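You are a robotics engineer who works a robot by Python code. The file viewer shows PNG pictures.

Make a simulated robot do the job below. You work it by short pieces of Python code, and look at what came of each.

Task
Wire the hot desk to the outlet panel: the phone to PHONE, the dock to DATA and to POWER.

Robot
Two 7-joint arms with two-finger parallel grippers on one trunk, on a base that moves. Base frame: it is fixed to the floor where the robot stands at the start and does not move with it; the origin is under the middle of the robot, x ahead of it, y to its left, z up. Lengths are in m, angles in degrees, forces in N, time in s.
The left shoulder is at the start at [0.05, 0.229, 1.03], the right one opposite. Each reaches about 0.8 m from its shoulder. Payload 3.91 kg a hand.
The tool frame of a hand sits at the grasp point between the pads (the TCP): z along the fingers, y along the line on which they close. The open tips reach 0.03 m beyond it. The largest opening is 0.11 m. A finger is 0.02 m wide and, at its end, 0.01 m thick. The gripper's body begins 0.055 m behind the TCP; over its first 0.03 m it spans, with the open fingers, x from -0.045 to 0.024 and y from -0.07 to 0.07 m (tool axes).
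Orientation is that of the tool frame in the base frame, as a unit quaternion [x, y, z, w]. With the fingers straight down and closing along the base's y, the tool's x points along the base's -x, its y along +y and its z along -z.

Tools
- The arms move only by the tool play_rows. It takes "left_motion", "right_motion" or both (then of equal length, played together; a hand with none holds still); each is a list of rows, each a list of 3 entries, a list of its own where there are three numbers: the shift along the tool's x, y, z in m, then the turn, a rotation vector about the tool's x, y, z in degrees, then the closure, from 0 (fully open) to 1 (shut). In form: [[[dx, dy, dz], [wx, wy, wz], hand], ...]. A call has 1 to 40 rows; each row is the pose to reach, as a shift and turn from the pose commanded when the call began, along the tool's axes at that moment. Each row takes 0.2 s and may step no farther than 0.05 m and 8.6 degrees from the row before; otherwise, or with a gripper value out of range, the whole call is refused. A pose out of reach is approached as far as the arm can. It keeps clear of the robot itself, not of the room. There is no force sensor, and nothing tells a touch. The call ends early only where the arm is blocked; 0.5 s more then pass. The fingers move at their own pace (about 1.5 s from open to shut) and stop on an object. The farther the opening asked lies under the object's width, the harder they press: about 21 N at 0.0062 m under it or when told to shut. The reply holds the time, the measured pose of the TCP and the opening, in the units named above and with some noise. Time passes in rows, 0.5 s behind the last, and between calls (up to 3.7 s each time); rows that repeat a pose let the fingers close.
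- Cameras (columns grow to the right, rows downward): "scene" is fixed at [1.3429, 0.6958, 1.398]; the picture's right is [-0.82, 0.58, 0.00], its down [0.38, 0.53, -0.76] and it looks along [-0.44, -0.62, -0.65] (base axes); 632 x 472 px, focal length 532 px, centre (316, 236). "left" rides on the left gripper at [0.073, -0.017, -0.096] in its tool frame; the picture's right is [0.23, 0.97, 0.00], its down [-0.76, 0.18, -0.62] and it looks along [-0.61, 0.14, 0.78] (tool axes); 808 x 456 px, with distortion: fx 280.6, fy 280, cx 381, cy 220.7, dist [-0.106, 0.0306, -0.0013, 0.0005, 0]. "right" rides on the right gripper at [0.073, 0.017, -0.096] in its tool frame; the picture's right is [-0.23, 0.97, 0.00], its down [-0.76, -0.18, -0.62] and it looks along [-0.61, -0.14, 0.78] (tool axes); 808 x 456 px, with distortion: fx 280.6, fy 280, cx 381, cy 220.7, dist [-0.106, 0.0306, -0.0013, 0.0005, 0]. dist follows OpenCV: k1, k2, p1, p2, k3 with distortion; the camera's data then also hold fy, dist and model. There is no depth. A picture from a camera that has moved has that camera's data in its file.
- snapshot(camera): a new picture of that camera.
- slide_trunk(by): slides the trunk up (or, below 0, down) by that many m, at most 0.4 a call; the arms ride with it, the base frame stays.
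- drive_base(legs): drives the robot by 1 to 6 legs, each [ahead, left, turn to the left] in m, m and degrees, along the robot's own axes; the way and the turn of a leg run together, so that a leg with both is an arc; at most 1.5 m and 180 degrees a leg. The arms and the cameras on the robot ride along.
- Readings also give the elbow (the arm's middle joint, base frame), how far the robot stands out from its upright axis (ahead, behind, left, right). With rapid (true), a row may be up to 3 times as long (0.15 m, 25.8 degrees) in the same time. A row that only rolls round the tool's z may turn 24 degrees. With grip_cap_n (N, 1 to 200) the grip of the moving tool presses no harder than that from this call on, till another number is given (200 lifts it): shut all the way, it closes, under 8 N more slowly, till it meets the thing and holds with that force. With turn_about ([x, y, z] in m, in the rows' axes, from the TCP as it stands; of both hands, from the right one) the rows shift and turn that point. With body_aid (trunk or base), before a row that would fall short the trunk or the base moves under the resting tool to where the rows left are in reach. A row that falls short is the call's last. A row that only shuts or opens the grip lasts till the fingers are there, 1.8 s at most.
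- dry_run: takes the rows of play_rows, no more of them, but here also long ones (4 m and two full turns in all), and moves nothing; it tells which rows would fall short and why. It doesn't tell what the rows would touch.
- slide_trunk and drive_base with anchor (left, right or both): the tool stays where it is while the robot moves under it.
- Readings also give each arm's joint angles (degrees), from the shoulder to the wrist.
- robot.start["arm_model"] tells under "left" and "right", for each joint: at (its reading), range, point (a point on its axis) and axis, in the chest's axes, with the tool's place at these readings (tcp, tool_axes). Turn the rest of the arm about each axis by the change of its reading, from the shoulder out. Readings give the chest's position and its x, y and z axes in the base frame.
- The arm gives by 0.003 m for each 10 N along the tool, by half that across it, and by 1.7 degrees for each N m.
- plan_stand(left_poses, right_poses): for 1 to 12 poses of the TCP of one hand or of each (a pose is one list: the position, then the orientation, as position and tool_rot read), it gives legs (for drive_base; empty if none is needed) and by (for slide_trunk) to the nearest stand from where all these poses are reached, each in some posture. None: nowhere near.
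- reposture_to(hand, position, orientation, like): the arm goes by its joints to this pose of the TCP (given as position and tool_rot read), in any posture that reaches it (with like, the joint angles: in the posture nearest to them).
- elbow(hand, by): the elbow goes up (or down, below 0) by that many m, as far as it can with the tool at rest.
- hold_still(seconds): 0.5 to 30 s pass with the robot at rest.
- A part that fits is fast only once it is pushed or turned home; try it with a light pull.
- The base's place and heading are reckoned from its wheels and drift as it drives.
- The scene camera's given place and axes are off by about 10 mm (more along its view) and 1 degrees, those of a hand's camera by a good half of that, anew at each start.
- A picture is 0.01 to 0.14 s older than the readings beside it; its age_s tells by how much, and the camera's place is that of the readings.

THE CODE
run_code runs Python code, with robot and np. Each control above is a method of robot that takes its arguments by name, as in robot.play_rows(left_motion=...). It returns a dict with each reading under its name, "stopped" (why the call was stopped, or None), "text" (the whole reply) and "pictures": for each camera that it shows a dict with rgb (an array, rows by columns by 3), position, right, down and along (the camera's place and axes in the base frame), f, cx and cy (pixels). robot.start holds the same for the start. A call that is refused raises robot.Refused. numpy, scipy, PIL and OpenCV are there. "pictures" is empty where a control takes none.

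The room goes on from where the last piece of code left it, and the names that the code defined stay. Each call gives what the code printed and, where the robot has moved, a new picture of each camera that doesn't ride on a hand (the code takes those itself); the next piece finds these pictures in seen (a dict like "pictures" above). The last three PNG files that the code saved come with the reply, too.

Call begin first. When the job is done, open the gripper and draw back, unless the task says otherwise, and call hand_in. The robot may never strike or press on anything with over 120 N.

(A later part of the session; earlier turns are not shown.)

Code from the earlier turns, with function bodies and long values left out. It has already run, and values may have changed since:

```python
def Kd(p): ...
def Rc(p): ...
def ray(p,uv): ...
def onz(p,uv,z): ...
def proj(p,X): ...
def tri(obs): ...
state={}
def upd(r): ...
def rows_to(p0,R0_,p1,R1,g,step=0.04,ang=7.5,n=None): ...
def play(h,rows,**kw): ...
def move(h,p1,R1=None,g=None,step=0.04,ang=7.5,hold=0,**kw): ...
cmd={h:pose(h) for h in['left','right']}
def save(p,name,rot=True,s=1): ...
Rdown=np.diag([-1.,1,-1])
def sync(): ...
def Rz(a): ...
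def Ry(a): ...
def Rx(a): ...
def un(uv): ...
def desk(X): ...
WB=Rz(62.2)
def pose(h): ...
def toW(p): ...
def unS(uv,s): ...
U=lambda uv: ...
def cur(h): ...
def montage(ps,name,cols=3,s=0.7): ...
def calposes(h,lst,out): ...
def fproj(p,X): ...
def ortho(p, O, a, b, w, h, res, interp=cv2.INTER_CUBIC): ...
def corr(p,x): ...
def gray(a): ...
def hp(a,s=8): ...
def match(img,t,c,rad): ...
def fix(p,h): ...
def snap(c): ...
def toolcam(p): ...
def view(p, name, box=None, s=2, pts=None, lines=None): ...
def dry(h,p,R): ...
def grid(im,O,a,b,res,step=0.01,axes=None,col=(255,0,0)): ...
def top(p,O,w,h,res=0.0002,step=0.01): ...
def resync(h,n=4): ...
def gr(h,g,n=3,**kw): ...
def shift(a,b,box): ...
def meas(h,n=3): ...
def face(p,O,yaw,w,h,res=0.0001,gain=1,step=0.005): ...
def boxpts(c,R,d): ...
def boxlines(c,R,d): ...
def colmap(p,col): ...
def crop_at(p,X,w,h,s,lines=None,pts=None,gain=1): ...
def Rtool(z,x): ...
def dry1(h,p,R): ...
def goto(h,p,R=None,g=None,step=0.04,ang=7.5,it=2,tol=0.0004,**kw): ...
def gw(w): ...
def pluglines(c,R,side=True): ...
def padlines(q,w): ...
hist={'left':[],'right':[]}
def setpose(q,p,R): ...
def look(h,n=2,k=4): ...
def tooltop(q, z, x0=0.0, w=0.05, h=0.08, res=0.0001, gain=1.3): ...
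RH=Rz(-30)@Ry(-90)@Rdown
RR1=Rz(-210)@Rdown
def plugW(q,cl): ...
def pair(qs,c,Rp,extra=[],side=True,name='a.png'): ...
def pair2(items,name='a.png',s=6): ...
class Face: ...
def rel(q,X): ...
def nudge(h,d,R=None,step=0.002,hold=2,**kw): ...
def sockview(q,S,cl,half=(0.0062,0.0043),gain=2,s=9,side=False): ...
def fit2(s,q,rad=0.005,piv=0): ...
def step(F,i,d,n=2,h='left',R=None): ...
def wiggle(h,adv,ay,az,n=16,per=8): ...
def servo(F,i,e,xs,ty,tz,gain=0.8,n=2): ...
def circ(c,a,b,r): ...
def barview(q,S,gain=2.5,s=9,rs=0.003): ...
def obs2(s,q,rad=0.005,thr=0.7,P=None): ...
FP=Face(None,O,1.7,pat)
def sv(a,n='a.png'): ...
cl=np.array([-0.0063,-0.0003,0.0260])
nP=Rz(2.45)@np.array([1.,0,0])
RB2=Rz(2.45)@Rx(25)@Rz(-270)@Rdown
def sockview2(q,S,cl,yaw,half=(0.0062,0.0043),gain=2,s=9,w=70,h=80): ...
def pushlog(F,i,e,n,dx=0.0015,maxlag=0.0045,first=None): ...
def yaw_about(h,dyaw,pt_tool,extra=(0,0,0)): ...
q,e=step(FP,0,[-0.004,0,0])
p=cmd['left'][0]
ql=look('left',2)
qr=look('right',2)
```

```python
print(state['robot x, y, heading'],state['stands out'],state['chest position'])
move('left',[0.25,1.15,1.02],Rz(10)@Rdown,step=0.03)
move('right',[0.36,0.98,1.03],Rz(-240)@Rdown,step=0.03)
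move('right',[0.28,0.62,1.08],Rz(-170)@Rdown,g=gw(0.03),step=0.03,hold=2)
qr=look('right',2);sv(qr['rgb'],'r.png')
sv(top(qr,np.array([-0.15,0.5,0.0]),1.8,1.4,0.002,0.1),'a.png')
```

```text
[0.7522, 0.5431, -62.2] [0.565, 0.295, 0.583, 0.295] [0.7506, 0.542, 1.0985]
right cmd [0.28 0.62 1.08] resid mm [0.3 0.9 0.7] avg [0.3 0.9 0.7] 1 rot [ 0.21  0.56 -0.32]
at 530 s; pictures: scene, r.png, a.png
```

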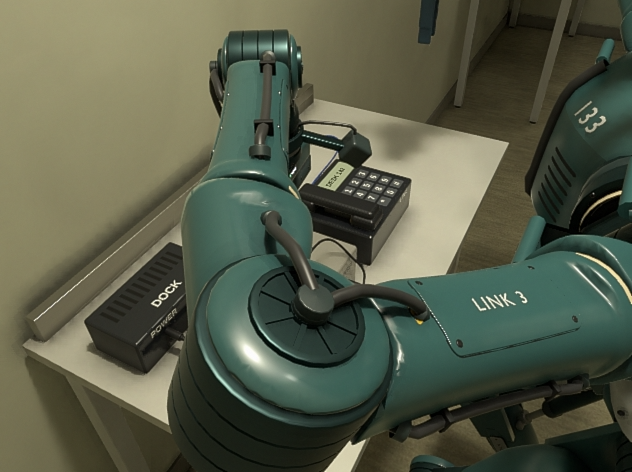

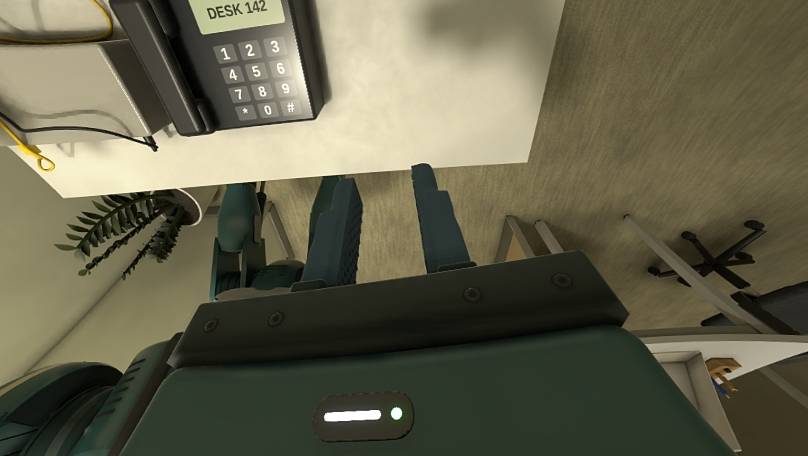

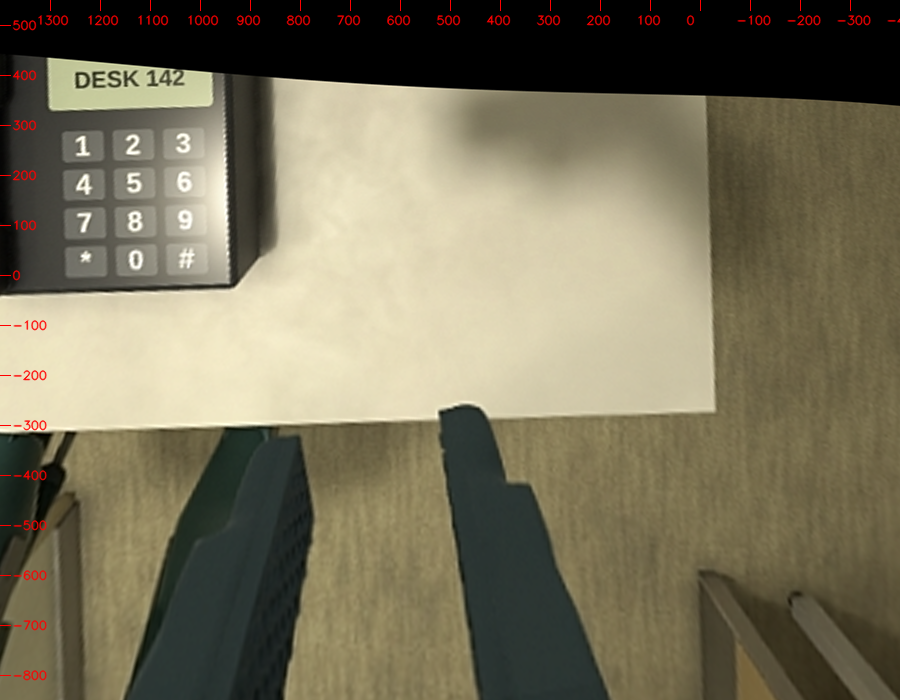

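```python
def drv(legs):
    a=np.array(state['robot x, y, heading'])
    r=upd(robot.drive_base(legs=legs));print(r['stopped'],r['text'][:300])
    b=np.array(state['robot x, y, heading'])
    pa=WB@np.r_[a[:2],0];pb=WB@np.r_[b[:2],0];Q=Rz(b[2]-a[2])
    for h in cmd:
        p,R=cmd[h];cmd[h]=(pb+Q@(p-pa),Q@R);hist[h].clear()
        print(h,cmd[h][0],(pose(h)[0]-cmd[h][0])*1000)
    print(pb,b[2])
drv([[0,-0.12,0]])
```

```text
None time_s: 531.5
left_position: [1.0269, 0.2592, 1.0193]
left_tool_rot: [0.439, 0.898, 0.001, 0.002]
left_grip_width: 0.0261
left_joint angles: [124.4, 56.6, -108.8, 118.0, 110.9, -90.9, 68.5]
left_elbow: [1.1652, 0.5292, 1.201]
right_position: [0.5754, -0.014, 1.0816]
right_tool_rot: [0.897, -0.442, -
left [0.2477 1.0298 1.02  ] [ 1.9161 -0.5105 -0.7   ]
right [0.2796 0.4999 1.08  ] [1.1602 2.5764 1.6   ]
[-0.1311  0.7971  0.    ] -62.0
at 531 s; pictures: scene
```

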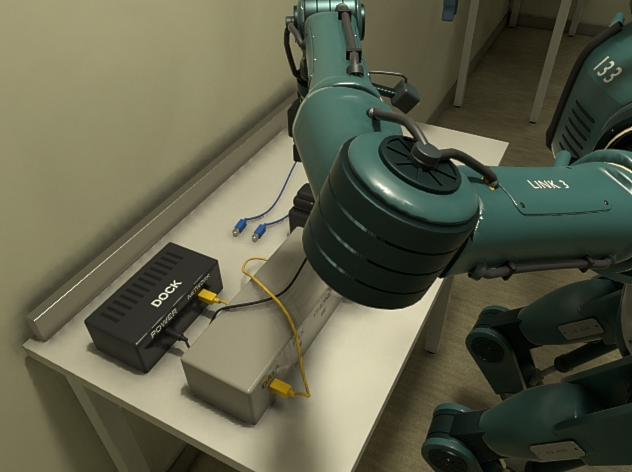

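```python
R2=Rz(2)@Rdown
print(dry1('left',[0.218,0.75,0.826],R2))
move('left',[0.17,0.80,0.97],R2,g=gw(0.07),step=0.03)
move('left',[0.165,0.765,0.85],R2,step=0.02,hold=3)
qa=look('left',3);sv(qa['rgb'],'l.png')
sv(face(qa,np.array([0.25,0.80,0.80]),2,0.24,0.09,0.0002,gain=2,step=0.01),'a.png')
print(state['left_joint angles'])
```

```text
every row is in reach
left cmd [0.165 0.765 0.85 ] resid mm [ 3.5 -1.3  0.1] avg [ 3.5 -1.3  0.1] 1 rot [ 0.21 -0.1  -0.12]
[106.0, 3.3, -114.3, 113.7, 96.1, -62.8, 107.5]
at 536 s; pictures: scene, l.png, a.png
```

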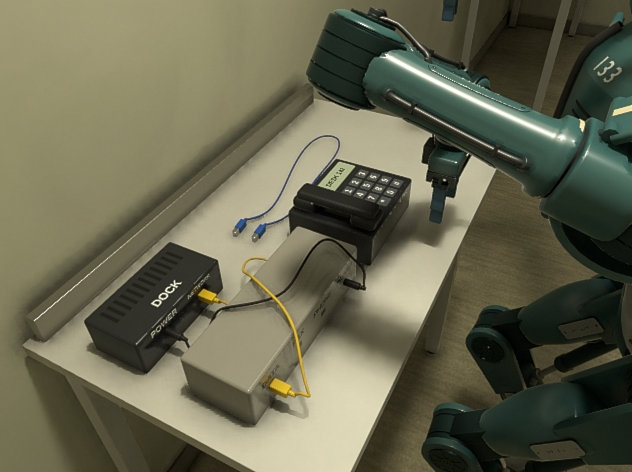

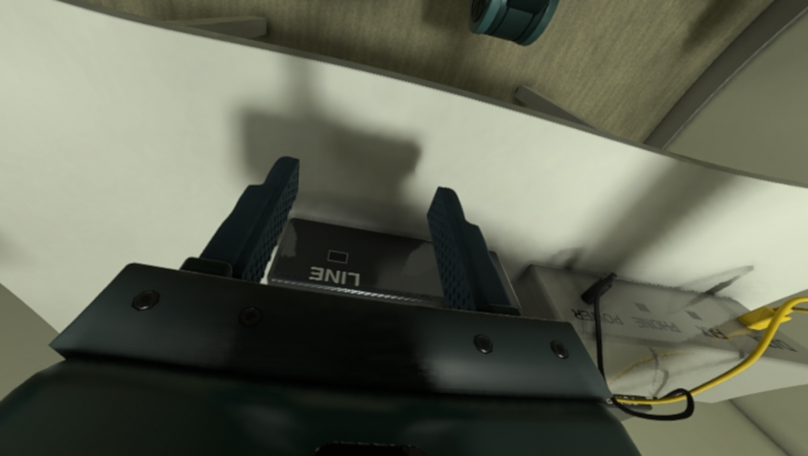

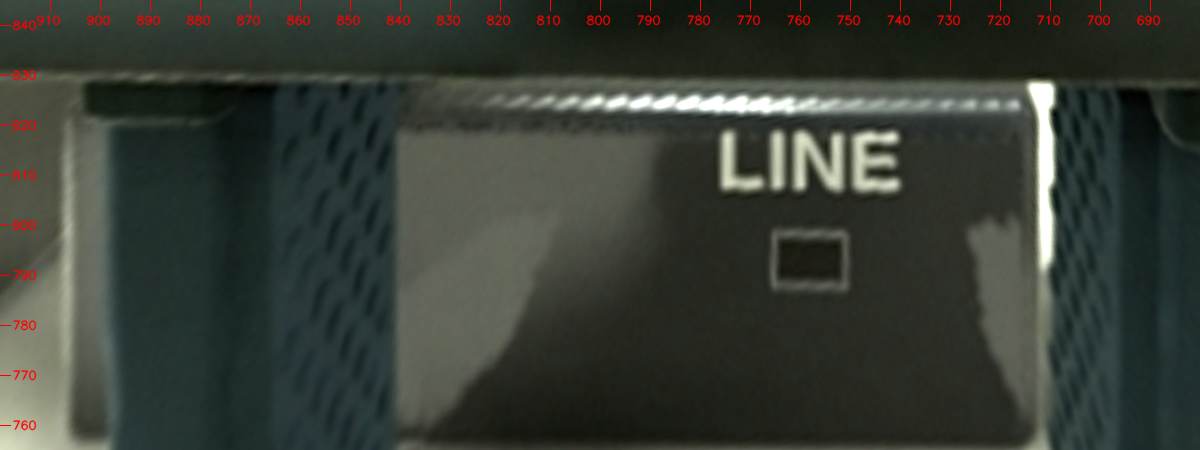

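```python
vs=[qa]
for p in [(0.175,0.745,0.822),(0.19,0.758,0.822),(0.205,0.758,0.822),(0.218,0.758,0.822),(0.205,0.768,0.86)]:
    move('left',p,R2,step=0.01,hold=3)
    vs.append(look('left',3,k=1))
sv(np.vstack([face(q_,np.array([0.245,0.758,0.80]),2,0.12,0.045,0.0001,gain=2.2,step=0.005) for q_ in vs[1:4]]),'a.png')
sv(top(vs[2],np.array([0.24,0.80,0.762]),0.26,0.06,0.0002,0.01),'b.png')
sv(vs[3]['rgb'],'l.png')
```

```text
left cmd [0.175 0.745 0.822] resid mm [ 3.3 -0.6 -1. ] avg [ 3.3 -0.6 -1. ] 1 rot [ 0.22 -0.2  -0.11]
left cmd [0.19  0.758 0.822] resid mm [ 2.5 -0.  -1. ] avg [ 2.5 -0.  -1. ] 1 rot [ 0.14 -0.19 -0.05]
left cmd [0.205 0.758 0.822] resid mm [ 3.1  1.1 -0.2] avg [ 3.1  1.1 -0.2] 1 rot [ 0.1  -0.24 -0.16]
left cmd [0.218 0.758 0.822] resid mm [ 2.9  1.8 -1. ] avg [ 2.9  1.8 -1. ] 1 rot [ 0.15 -0.15 -0.01]
left cmd [0.205 0.768 0.86 ] resid mm [ 3.9 -0.9 -2.3] avg [ 3.9 -0.9 -2.3] 1 rot [ 0.18 -0.25 -0.11]
at 542 s; pictures: scene, a.png, b.png, l.png
```

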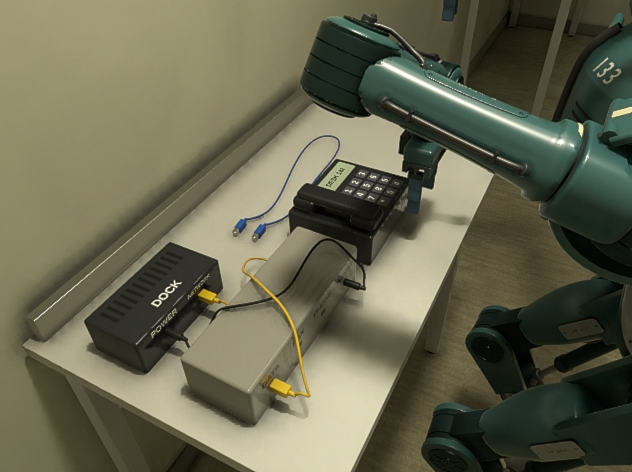

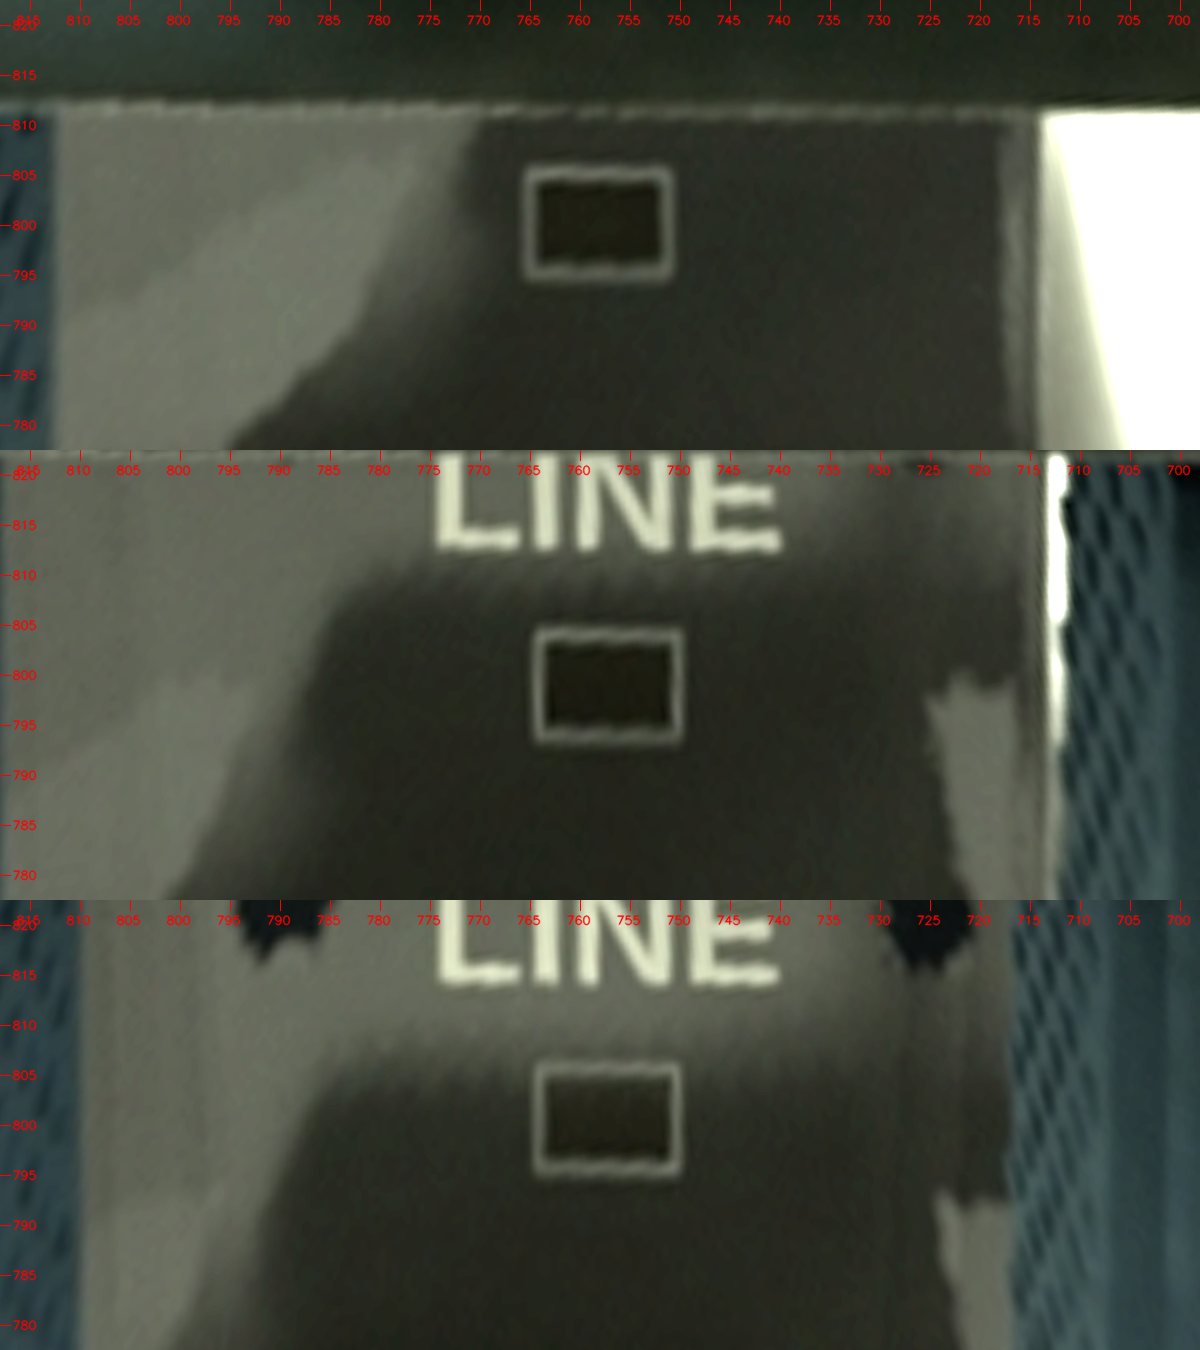

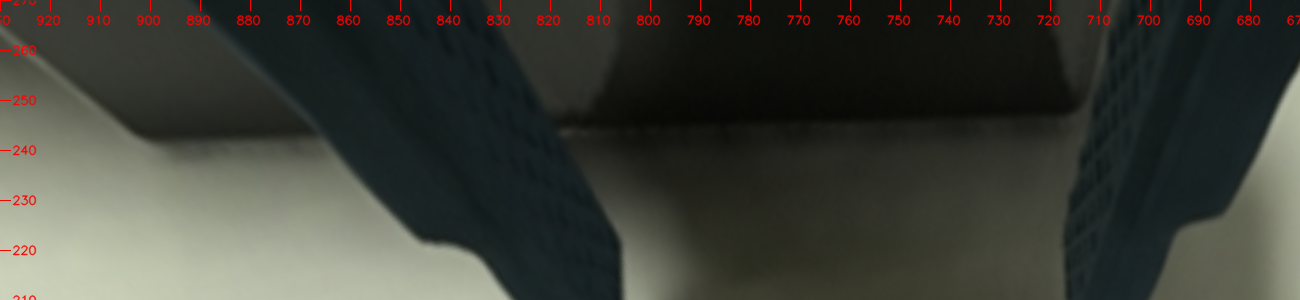

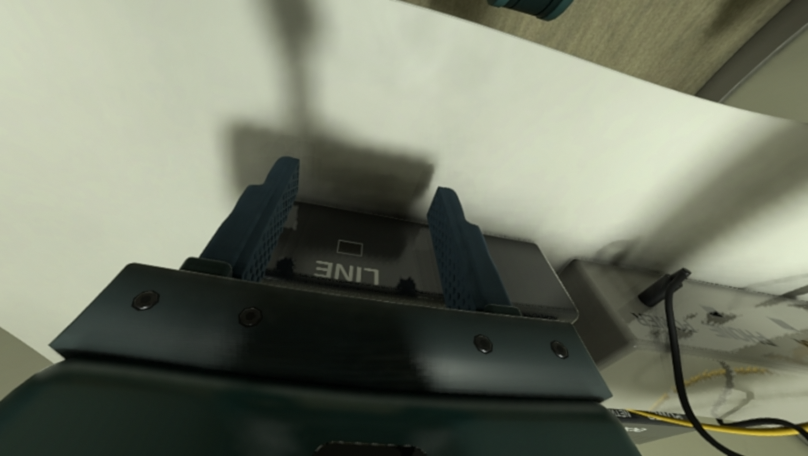

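```python
ref=vs[3]
FL=Face(ref,[0.245,0.757,0.80],1.64,[(None,0.7572,0.8006,0.017,0.013),(None,0.770,0.819,0.011,0.014),(None,0.7592,0.819,0.012,0.014),(None,0.7445,0.819,0.011,0.014)])
FL.skip=()
vq=FL.ba(vs)
print(FL.W)
sv(np.vstack([face(q_,FL.W[0]+[0,0,0.008],1.64,0.06,0.04,0.0001,gain=2.2,step=0.005) for q_ in vq[2:5]]),'a.png')
print([ (np.round((a['tool'][0]-b['tool'][0])*1000,1)) for a,b in zip(vq,vs)])
```

```text
nobs [4, 1, 4, 4, 4, 4] rms 0.07527000742126437 dX -0.0017844568077117677 yaw 1.3968563824024756
[[0.2432 0.7575 0.8011]
 [0.2429 0.7702 0.8194]
 [0.2432 0.7595 0.8194]
 [0.2435 0.7449 0.8195]]
[array([ 0.3, -0.2, -0.1]), array([-0.2, -0.3, -0.3]), array([0. , 0.5, 0.7]), array([-0.8,  0.4, -0.4]), array([ 0.5, -0.4,  0.3]), array([ 0. ,  0.1, -0.1])]
at 542 s; pictures: a.png
```

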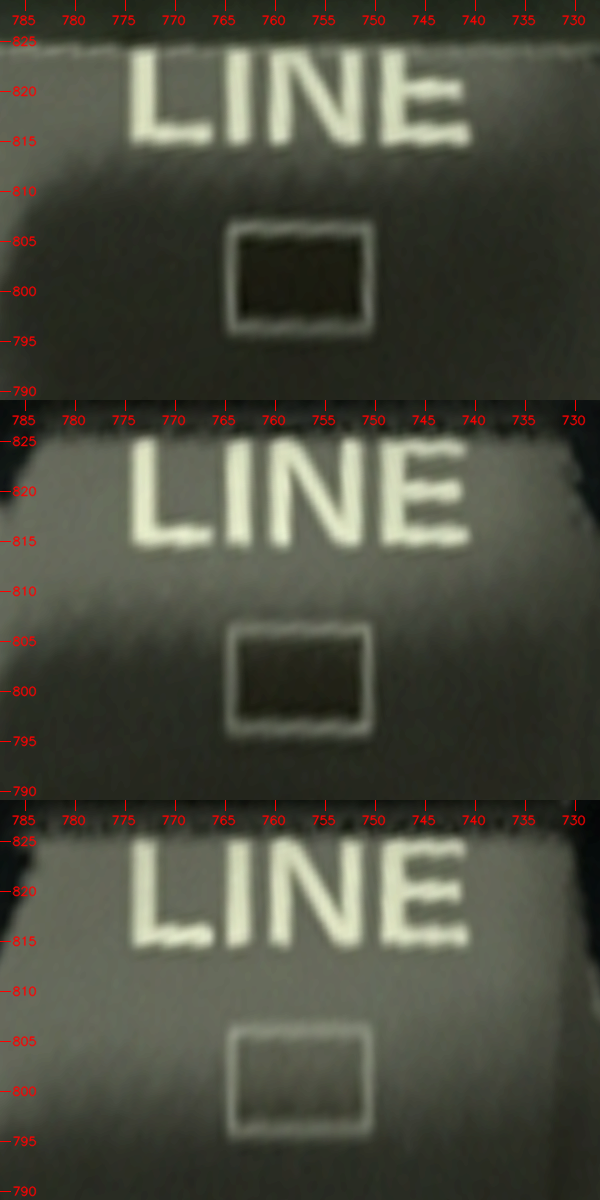

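```python
cmd['left']=(cmd['left'][0]+[0.0028,0,-0.0003],cmd['left'][1]);hist['left'].clear()
move('left',[0.21,0.78,0.97],R2,g=gw(0.026),step=0.03)
move('left',[0.455,0.925,0.97],Rz(95)@Rdown,step=0.03)
move('left',[0.455,0.925,0.90],Rz(95)@Rdown,step=0.02,hold=2)
q=look('left',2);sv(q['rgb'],'l.png')
sv(top(q,np.array([0.45,0.89,0.776]),0.2,0.16,0.0002,0.01),'a.png')
print(state['left_joint angles'])
```

```text
left cmd [0.455 0.925 0.9  ] resid mm [2.1 0.1 0.3] avg [2.1 0.1 0.3] 1 rot [ 0.14 -0.11 -0.24]
[104.8, 15.0, -121.9, 61.0, 116.8, -73.8, 132.9]
at 548 s; pictures: scene, l.png, a.png
```

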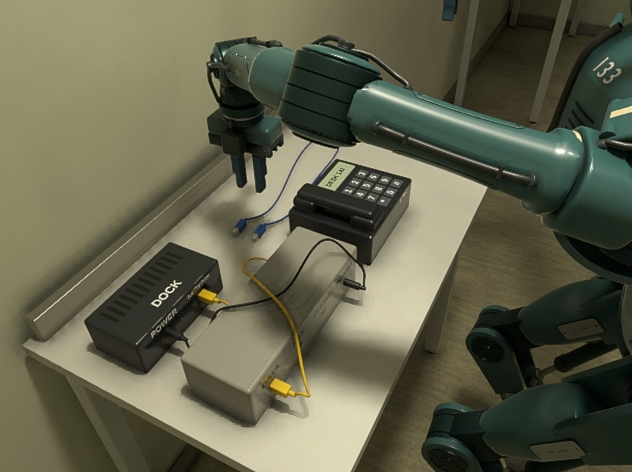

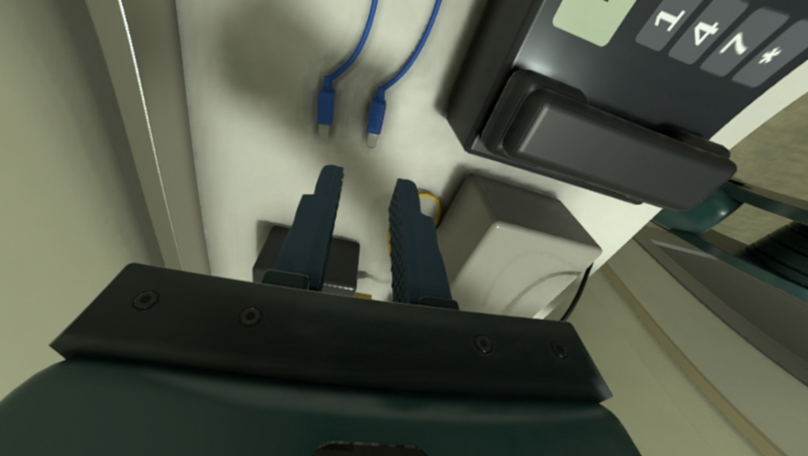

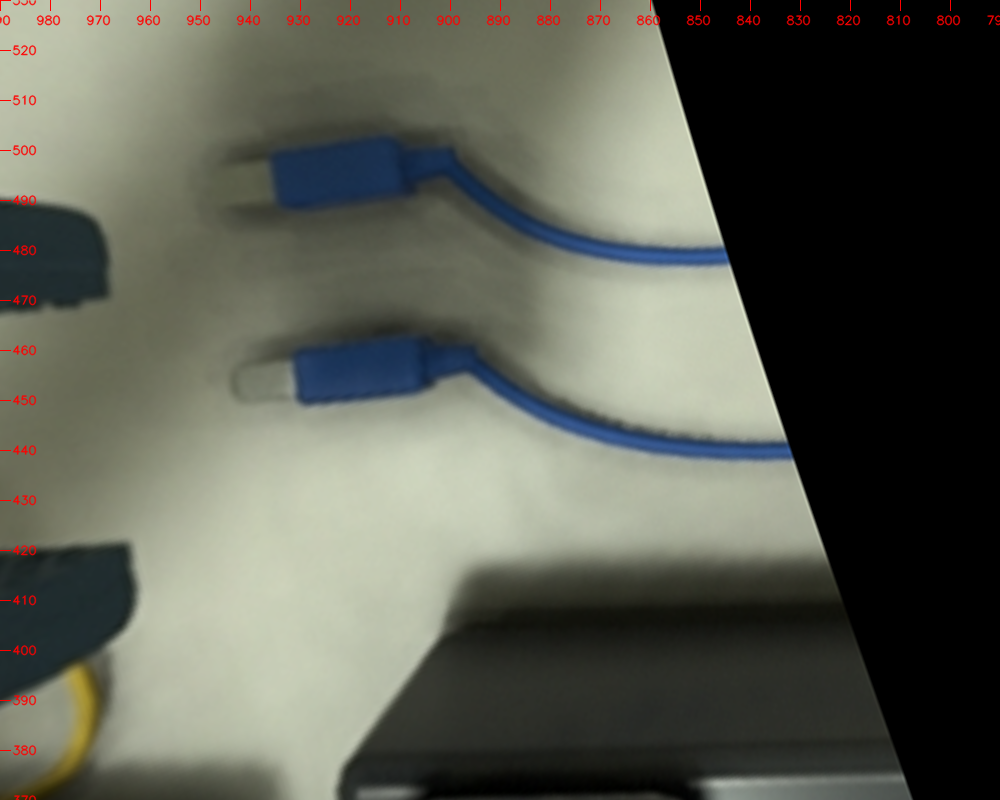

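```python
q1=q
move('left',[0.47,0.90,0.90],Rz(96)@Rdown,step=0.02,hold=0)
move('left',[0.44,0.88,0.95],Rz(96)@Rdown,step=0.02,hold=2)
q2=look('left',2)
ims=[]
for z in (0.845,0.865):
    ims.append(np.hstack([top(q_,np.array([0.375,0.875,z]),0.1,0.1,0.0002,0.01) for q_ in (q1,q2)]))
sv(np.vstack(ims),'a.png');sv(q2['rgb'],'l.png')
```

```text
left cmd [0.44 0.88 0.95] resid mm [ 0.3 -2.5 -1.1] avg [ 1.2 -1.2 -0.4] 2 rot [ 0.16 -0.2  -0.27]
at 550 s; pictures: scene, a.png, l.png
```

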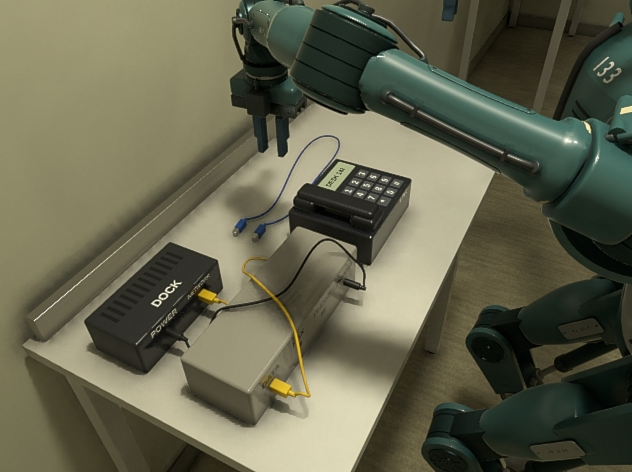

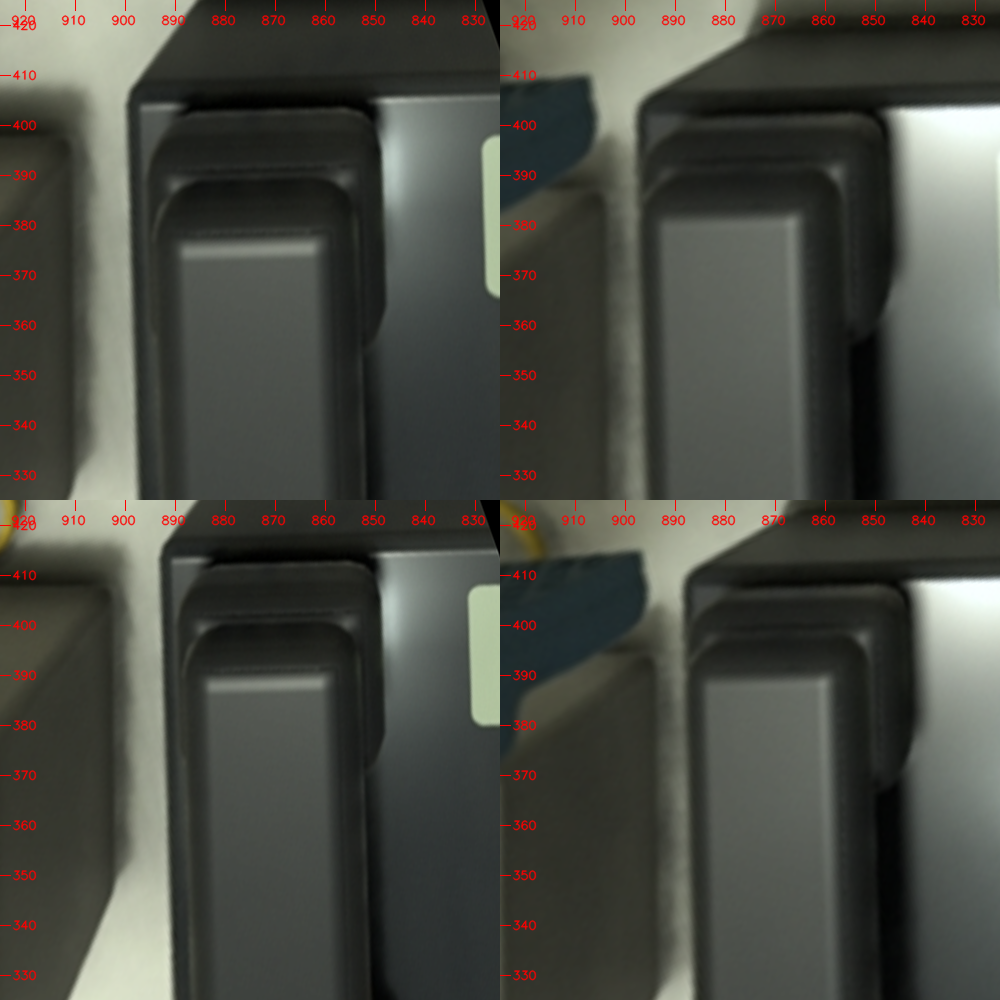

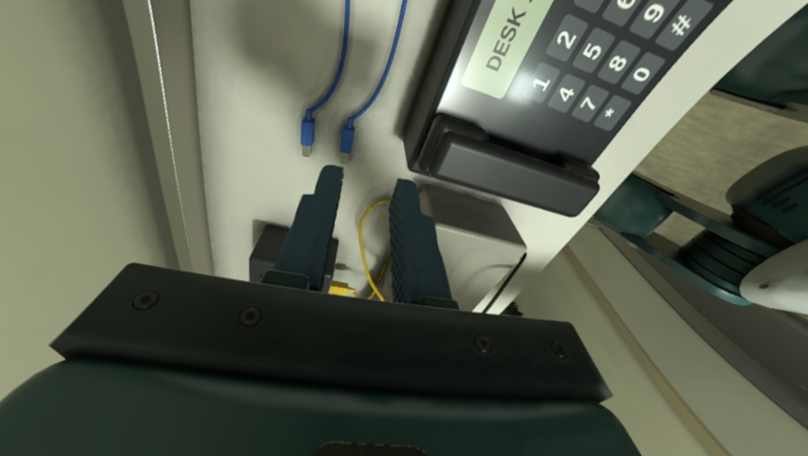

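```python
Rg=Rz(95)@Rx(10)@Rdown
print(Rg[:,2])
if Rg[0,2]>0: Rg=Rz(95)@Rx(-10)@Rdown
print(Rg[:,2])
pb=np.array([0.4555,0.9175,0.7692])
pT=pb-Rg@np.array([-0.004,0,0.0262]);print(pT)
for cx in [(0.024,0.07,-0.055),(-0.045,0.07,-0.055),(0.024,-0.07,-0.055)]: print(pT+Rg@cx)
print(dry1('left',pT,Rg))
```

```text
[-0.173  -0.0151 -0.9848]
[-0.173  -0.0151 -0.9848]
[0.4604 0.9139 0.795 ]
[0.4033 0.8848 0.8613]
[0.3973 0.9536 0.8613]
[0.5407 0.8968 0.837 ]
every row is in reach
at 550 s; pictures: scene
```

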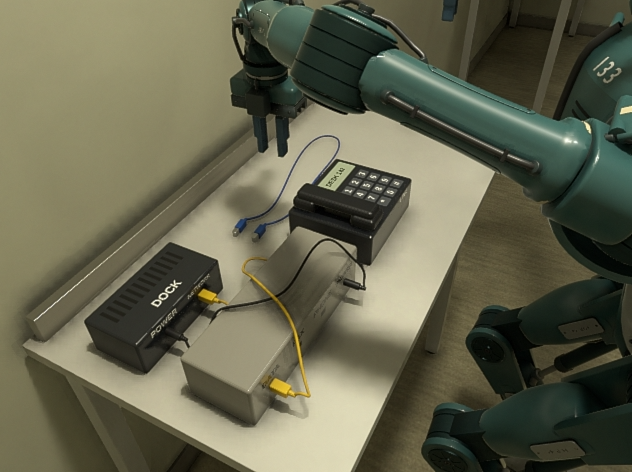

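```python
move('left',pT-0.11*Rg[:,2],Rg,g=gw(0.023),step=0.02)
move('left',pT-0.02*Rg[:,2],Rg,step=0.01,hold=2)
q=look('left',2,k=1)
zt=rel(q,np.array([0.4555,0.9175,0.7763]))[2];print(zt)
sv(tooltop(q,zt,w=0.06,h=0.09))
print(state['left_joint angles'])
```

```text
left cmd [0.4638 0.9142 0.8147] resid mm [ 1.5 -1.2 -0.6] avg [ 1.5 -1.2 -0.6] 1 rot [ 0.08 -0.05 -0.01]
0.03881463246888061
[88.9, 3.4, -120.5, 33.1, 120.8, -81.5, 119.9]
at 554 s; pictures: scene, a.png
```

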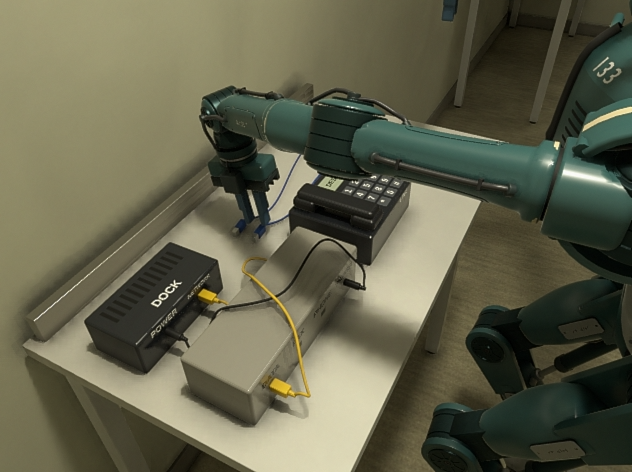

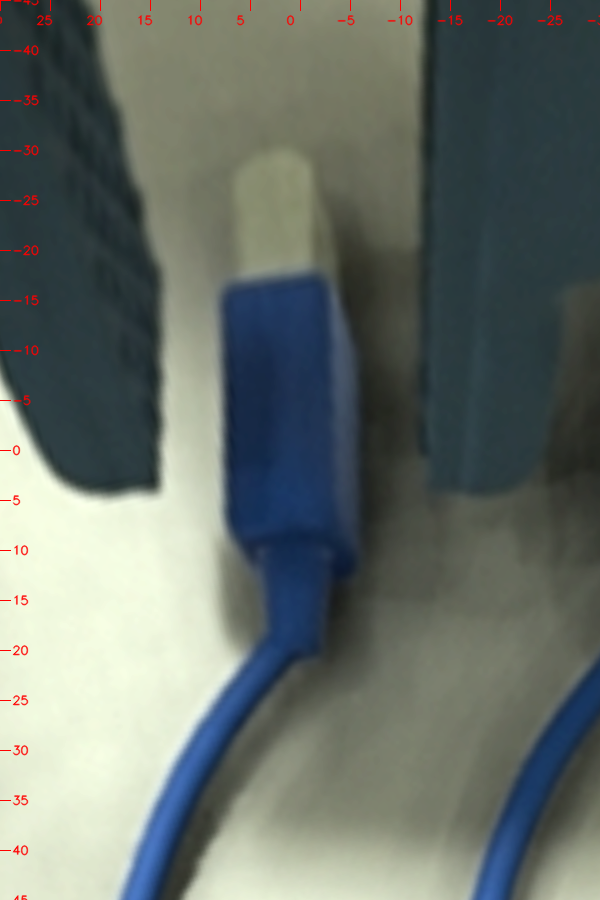

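```python
nudge('left',[0,0.001,0.0197],step=0.004,hold=2)
q=look('left',2,k=1)
a1=tooltop(q,0.019,w=0.06,h=0.09)
gr('left',1,3)
p,R=cmd['left']
move('left',p+[0.0,0,0.05],step=0.008,hold=1)
q=look('left',2,k=1)
sv(np.hstack([a1,tooltop(q,0.019,w=0.06,h=0.09)]));sv(q['rgb'],'l.png')
print(state['left_grip_width'])
```

```text
left cmd [0.4595 0.9138 0.7955] resid mm [-0.   0.5  0.1] avg [-0.   0.5  0.1] 1 rot [ 0.09 -0.1  -0.05]
width 0.0111
left cmd [0.4595 0.9138 0.8455] resid mm [-1.   0.6 -0.8] avg [-1.   0.6 -0.8] 1 rot [ 0.08 -0.   -0.04]
0.011
at 558 s; pictures: scene, a.png, l.png
```

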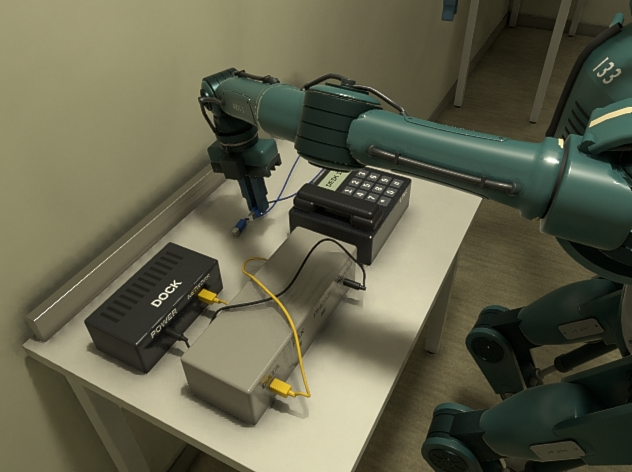

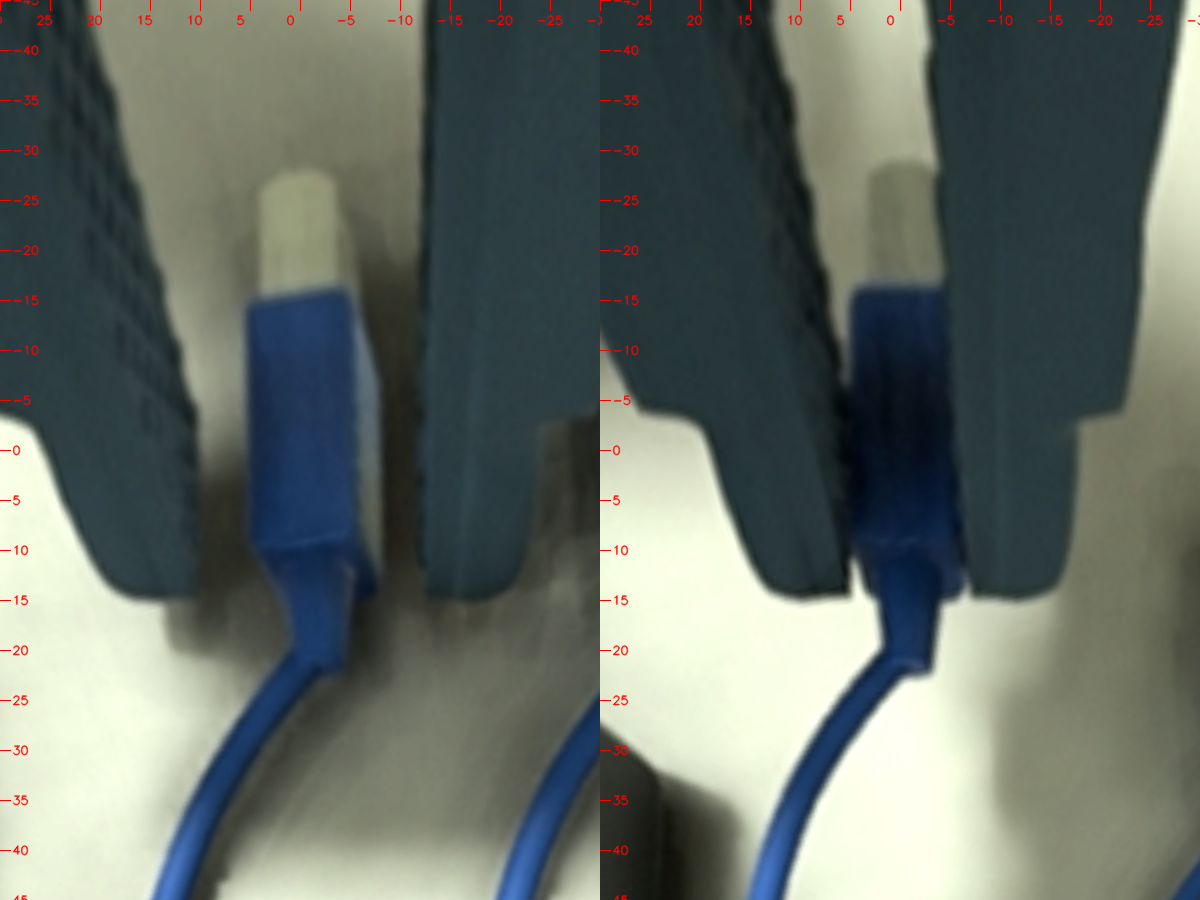

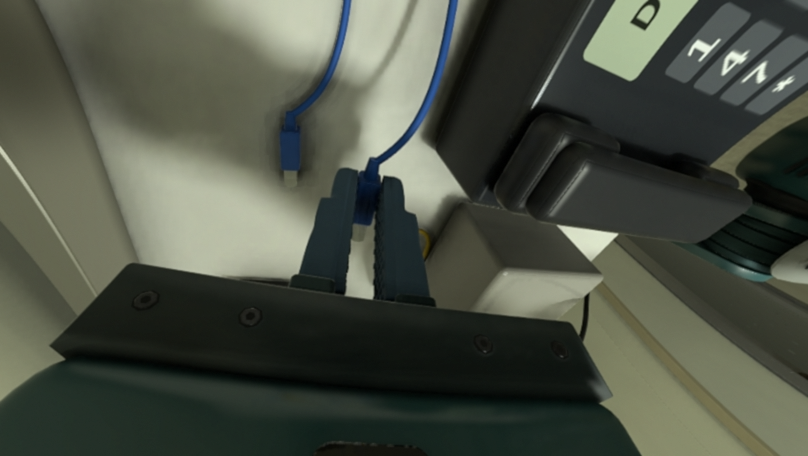

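```python
PH2=np.array([0.385,0.835,1.015])
move('left',[0.45,0.89,0.93],Rz(85)@Rdown,step=0.01)
move('left',[0.42,0.85,1.0],Rz(20)@Ry(-30)@Rdown,step=0.01,ang=5)
move('left',PH2,RH,step=0.01,ang=5,hold=2)
cl=np.array([-0.004,0,0.026])
ql=look('left',3,k=1)
c,Rp=plugW(ql,cl)
tipend=c+Rp@[0.026,0,0];print(tipend)
move('right',[0.33,0.65,1.14],RR1,step=0.03)
move('right',tipend+[0,0,0.09],RR1,step=0.03,hold=1)
move('right',tipend+[0,0,0.046],RR1,g=gw(0.02),step=0.01,hold=3)
ql=look('left',2);qr=look('right',2,k=1)
c,Rp=plugW(ql,cl)
pair2([(ql,True),(qr,True)])
zt=rel(qr,c+Rp@[0.013,0,0])[2];print(rel(qr,c+Rp@[0.013,0,0]))
sv(tooltop(qr,zt,w=0.05,h=0.05),'b.png');sv(qr['rgb'],'r.png')
```

```text
left cmd [0.385 0.835 1.015] resid mm [ 0.2  1.  -1. ] avg [ 0.2  1.  -1. ] 1 rot [ 0.39 -0.04  0.02]
[0.4077 0.8228 1.0439]
left cmd [0.385 0.835 1.015] resid mm [ 0.2  1.  -1. ] avg [ 0.2  1.  -1. ] 1 rot [0.37 0.04 0.05]
right cmd [0.4077 0.8228 1.0899] resid mm [3.3 0.2 1.9] avg [3.3 0.2 1.9] 1 rot [ 0.31  0.37 -0.39]
[-0.0023  0.0017  0.061 ]
at 573 s; pictures: scene, a.png, b.png, r.png
```

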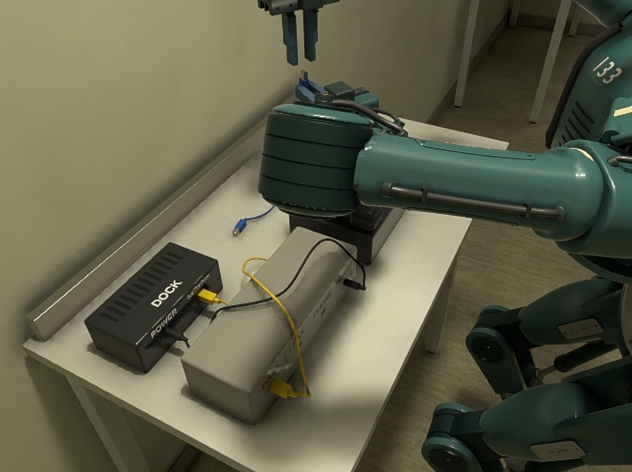

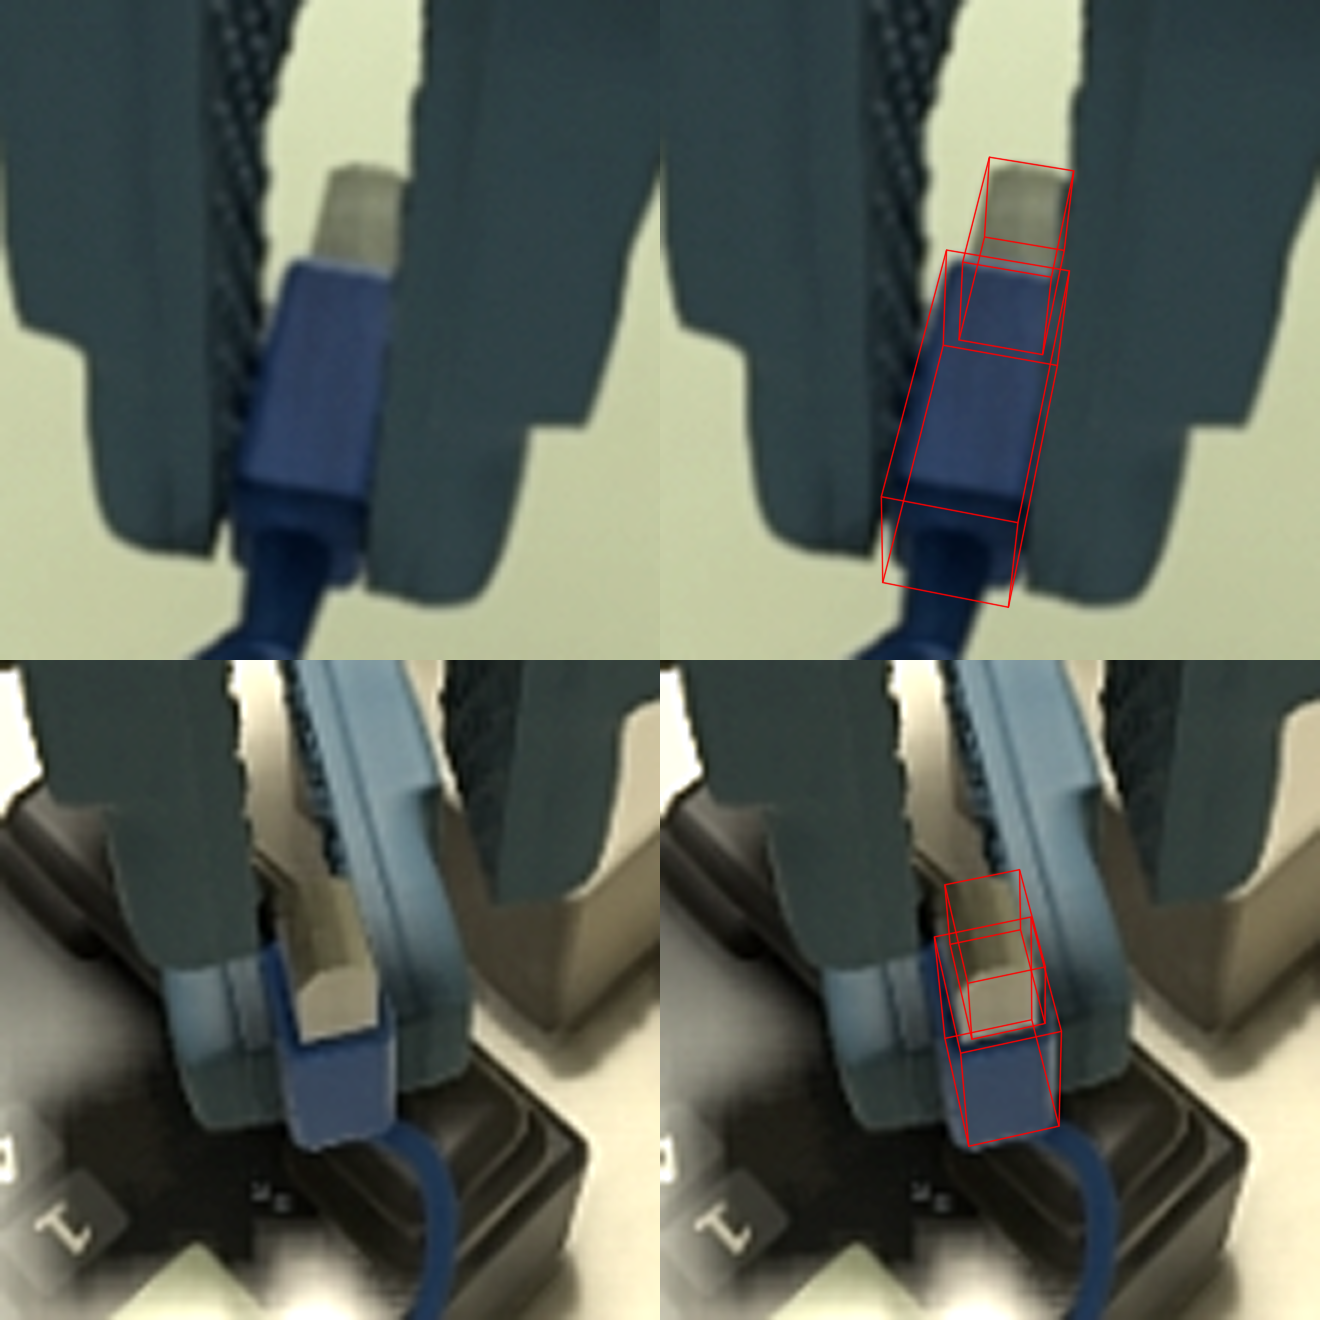

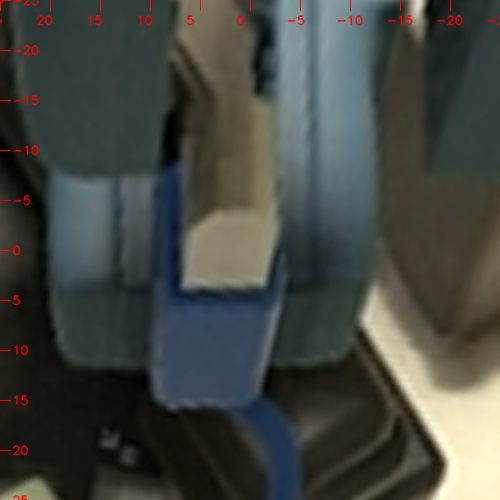

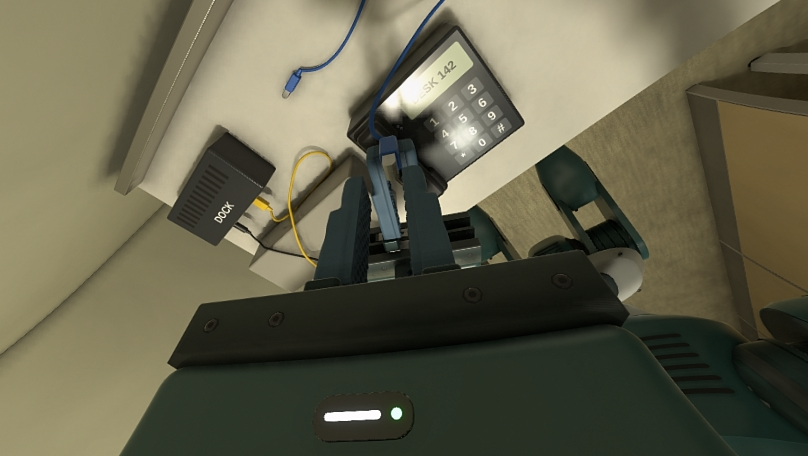

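```python
cl=np.array([-0.005,0,0.026])
nudge('right',[-0.002,0.0034,0.0],step=0.003,hold=0)
nudge('right',[0,0,0.0285],step=0.005,hold=3)
ql=look('left',2);qr=look('right',2,k=1)
c,Rp=plugW(ql,cl)
zt=rel(qr,c+Rp@[0.013,0,0])[2];print(rel(qr,c+Rp@[0.013,0,0]))
sv(tooltop(qr,zt,w=0.05,h=0.05),'b.png');pair2([(qr,True)])
```

```text
left cmd [0.385 0.835 1.015] resid mm [ 0.2  1.  -1. ] avg [ 0.2  1.  -1. ] 1 rot [0.37 0.04 0.04]
right cmd [0.4043 0.8208 1.0614] resid mm [6.2 1.2 0.2] avg [6.2 1.2 0.2] 1 rot [ 0.26  0.37 -0.34]
[-0.0026  0.0007  0.0297]
at 576 s; pictures: scene, b.png, a.png
```

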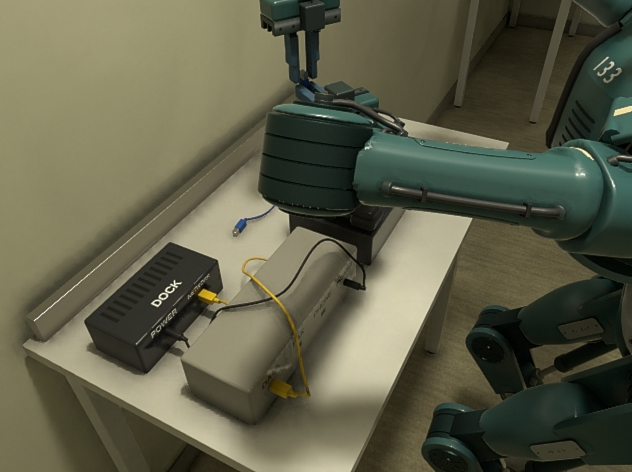

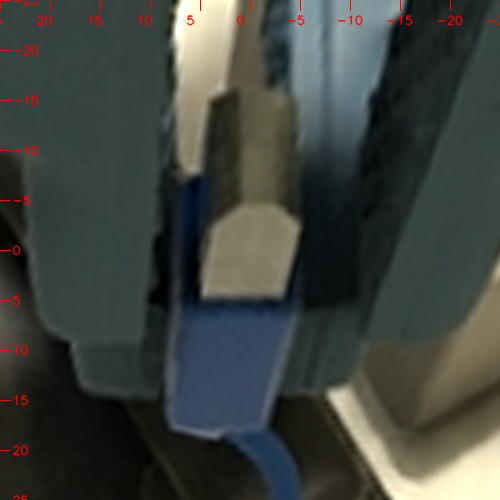

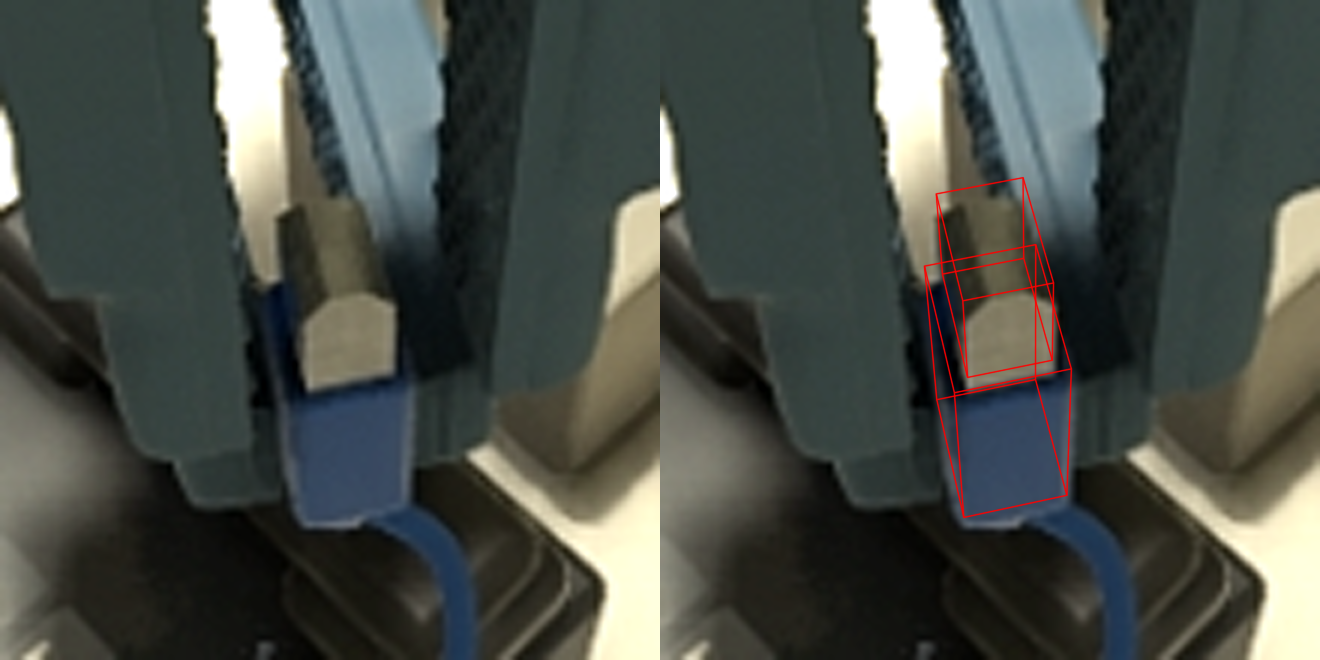

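```python
nudge('right',[-0.0005,0.0017,-0.0008],step=0.003,hold=2)
gr('right',1,3)
for k in range(2):
    if state['right_grip_width']>0.009:
        gr('right',gw(0.018),3);nudge('right',[0,0,-0.0013],step=0.005,hold=1);gr('right',1,3)
qr=look('right',2,k=2)
pair2([(qr,True)]);print(rel(qr,c+Rp@[0.013,0,0]))
```

```text
width 0.0072
right cmd [0.403  0.8196 1.0622] resid mm [4.7 1.5 1.3] avg [5.5 1.3 0.8] 2 rot [ 0.32  0.35 -0.21]
[-0.0013 -0.0012  0.0311]
at 578 s; pictures: scene, a.png
```

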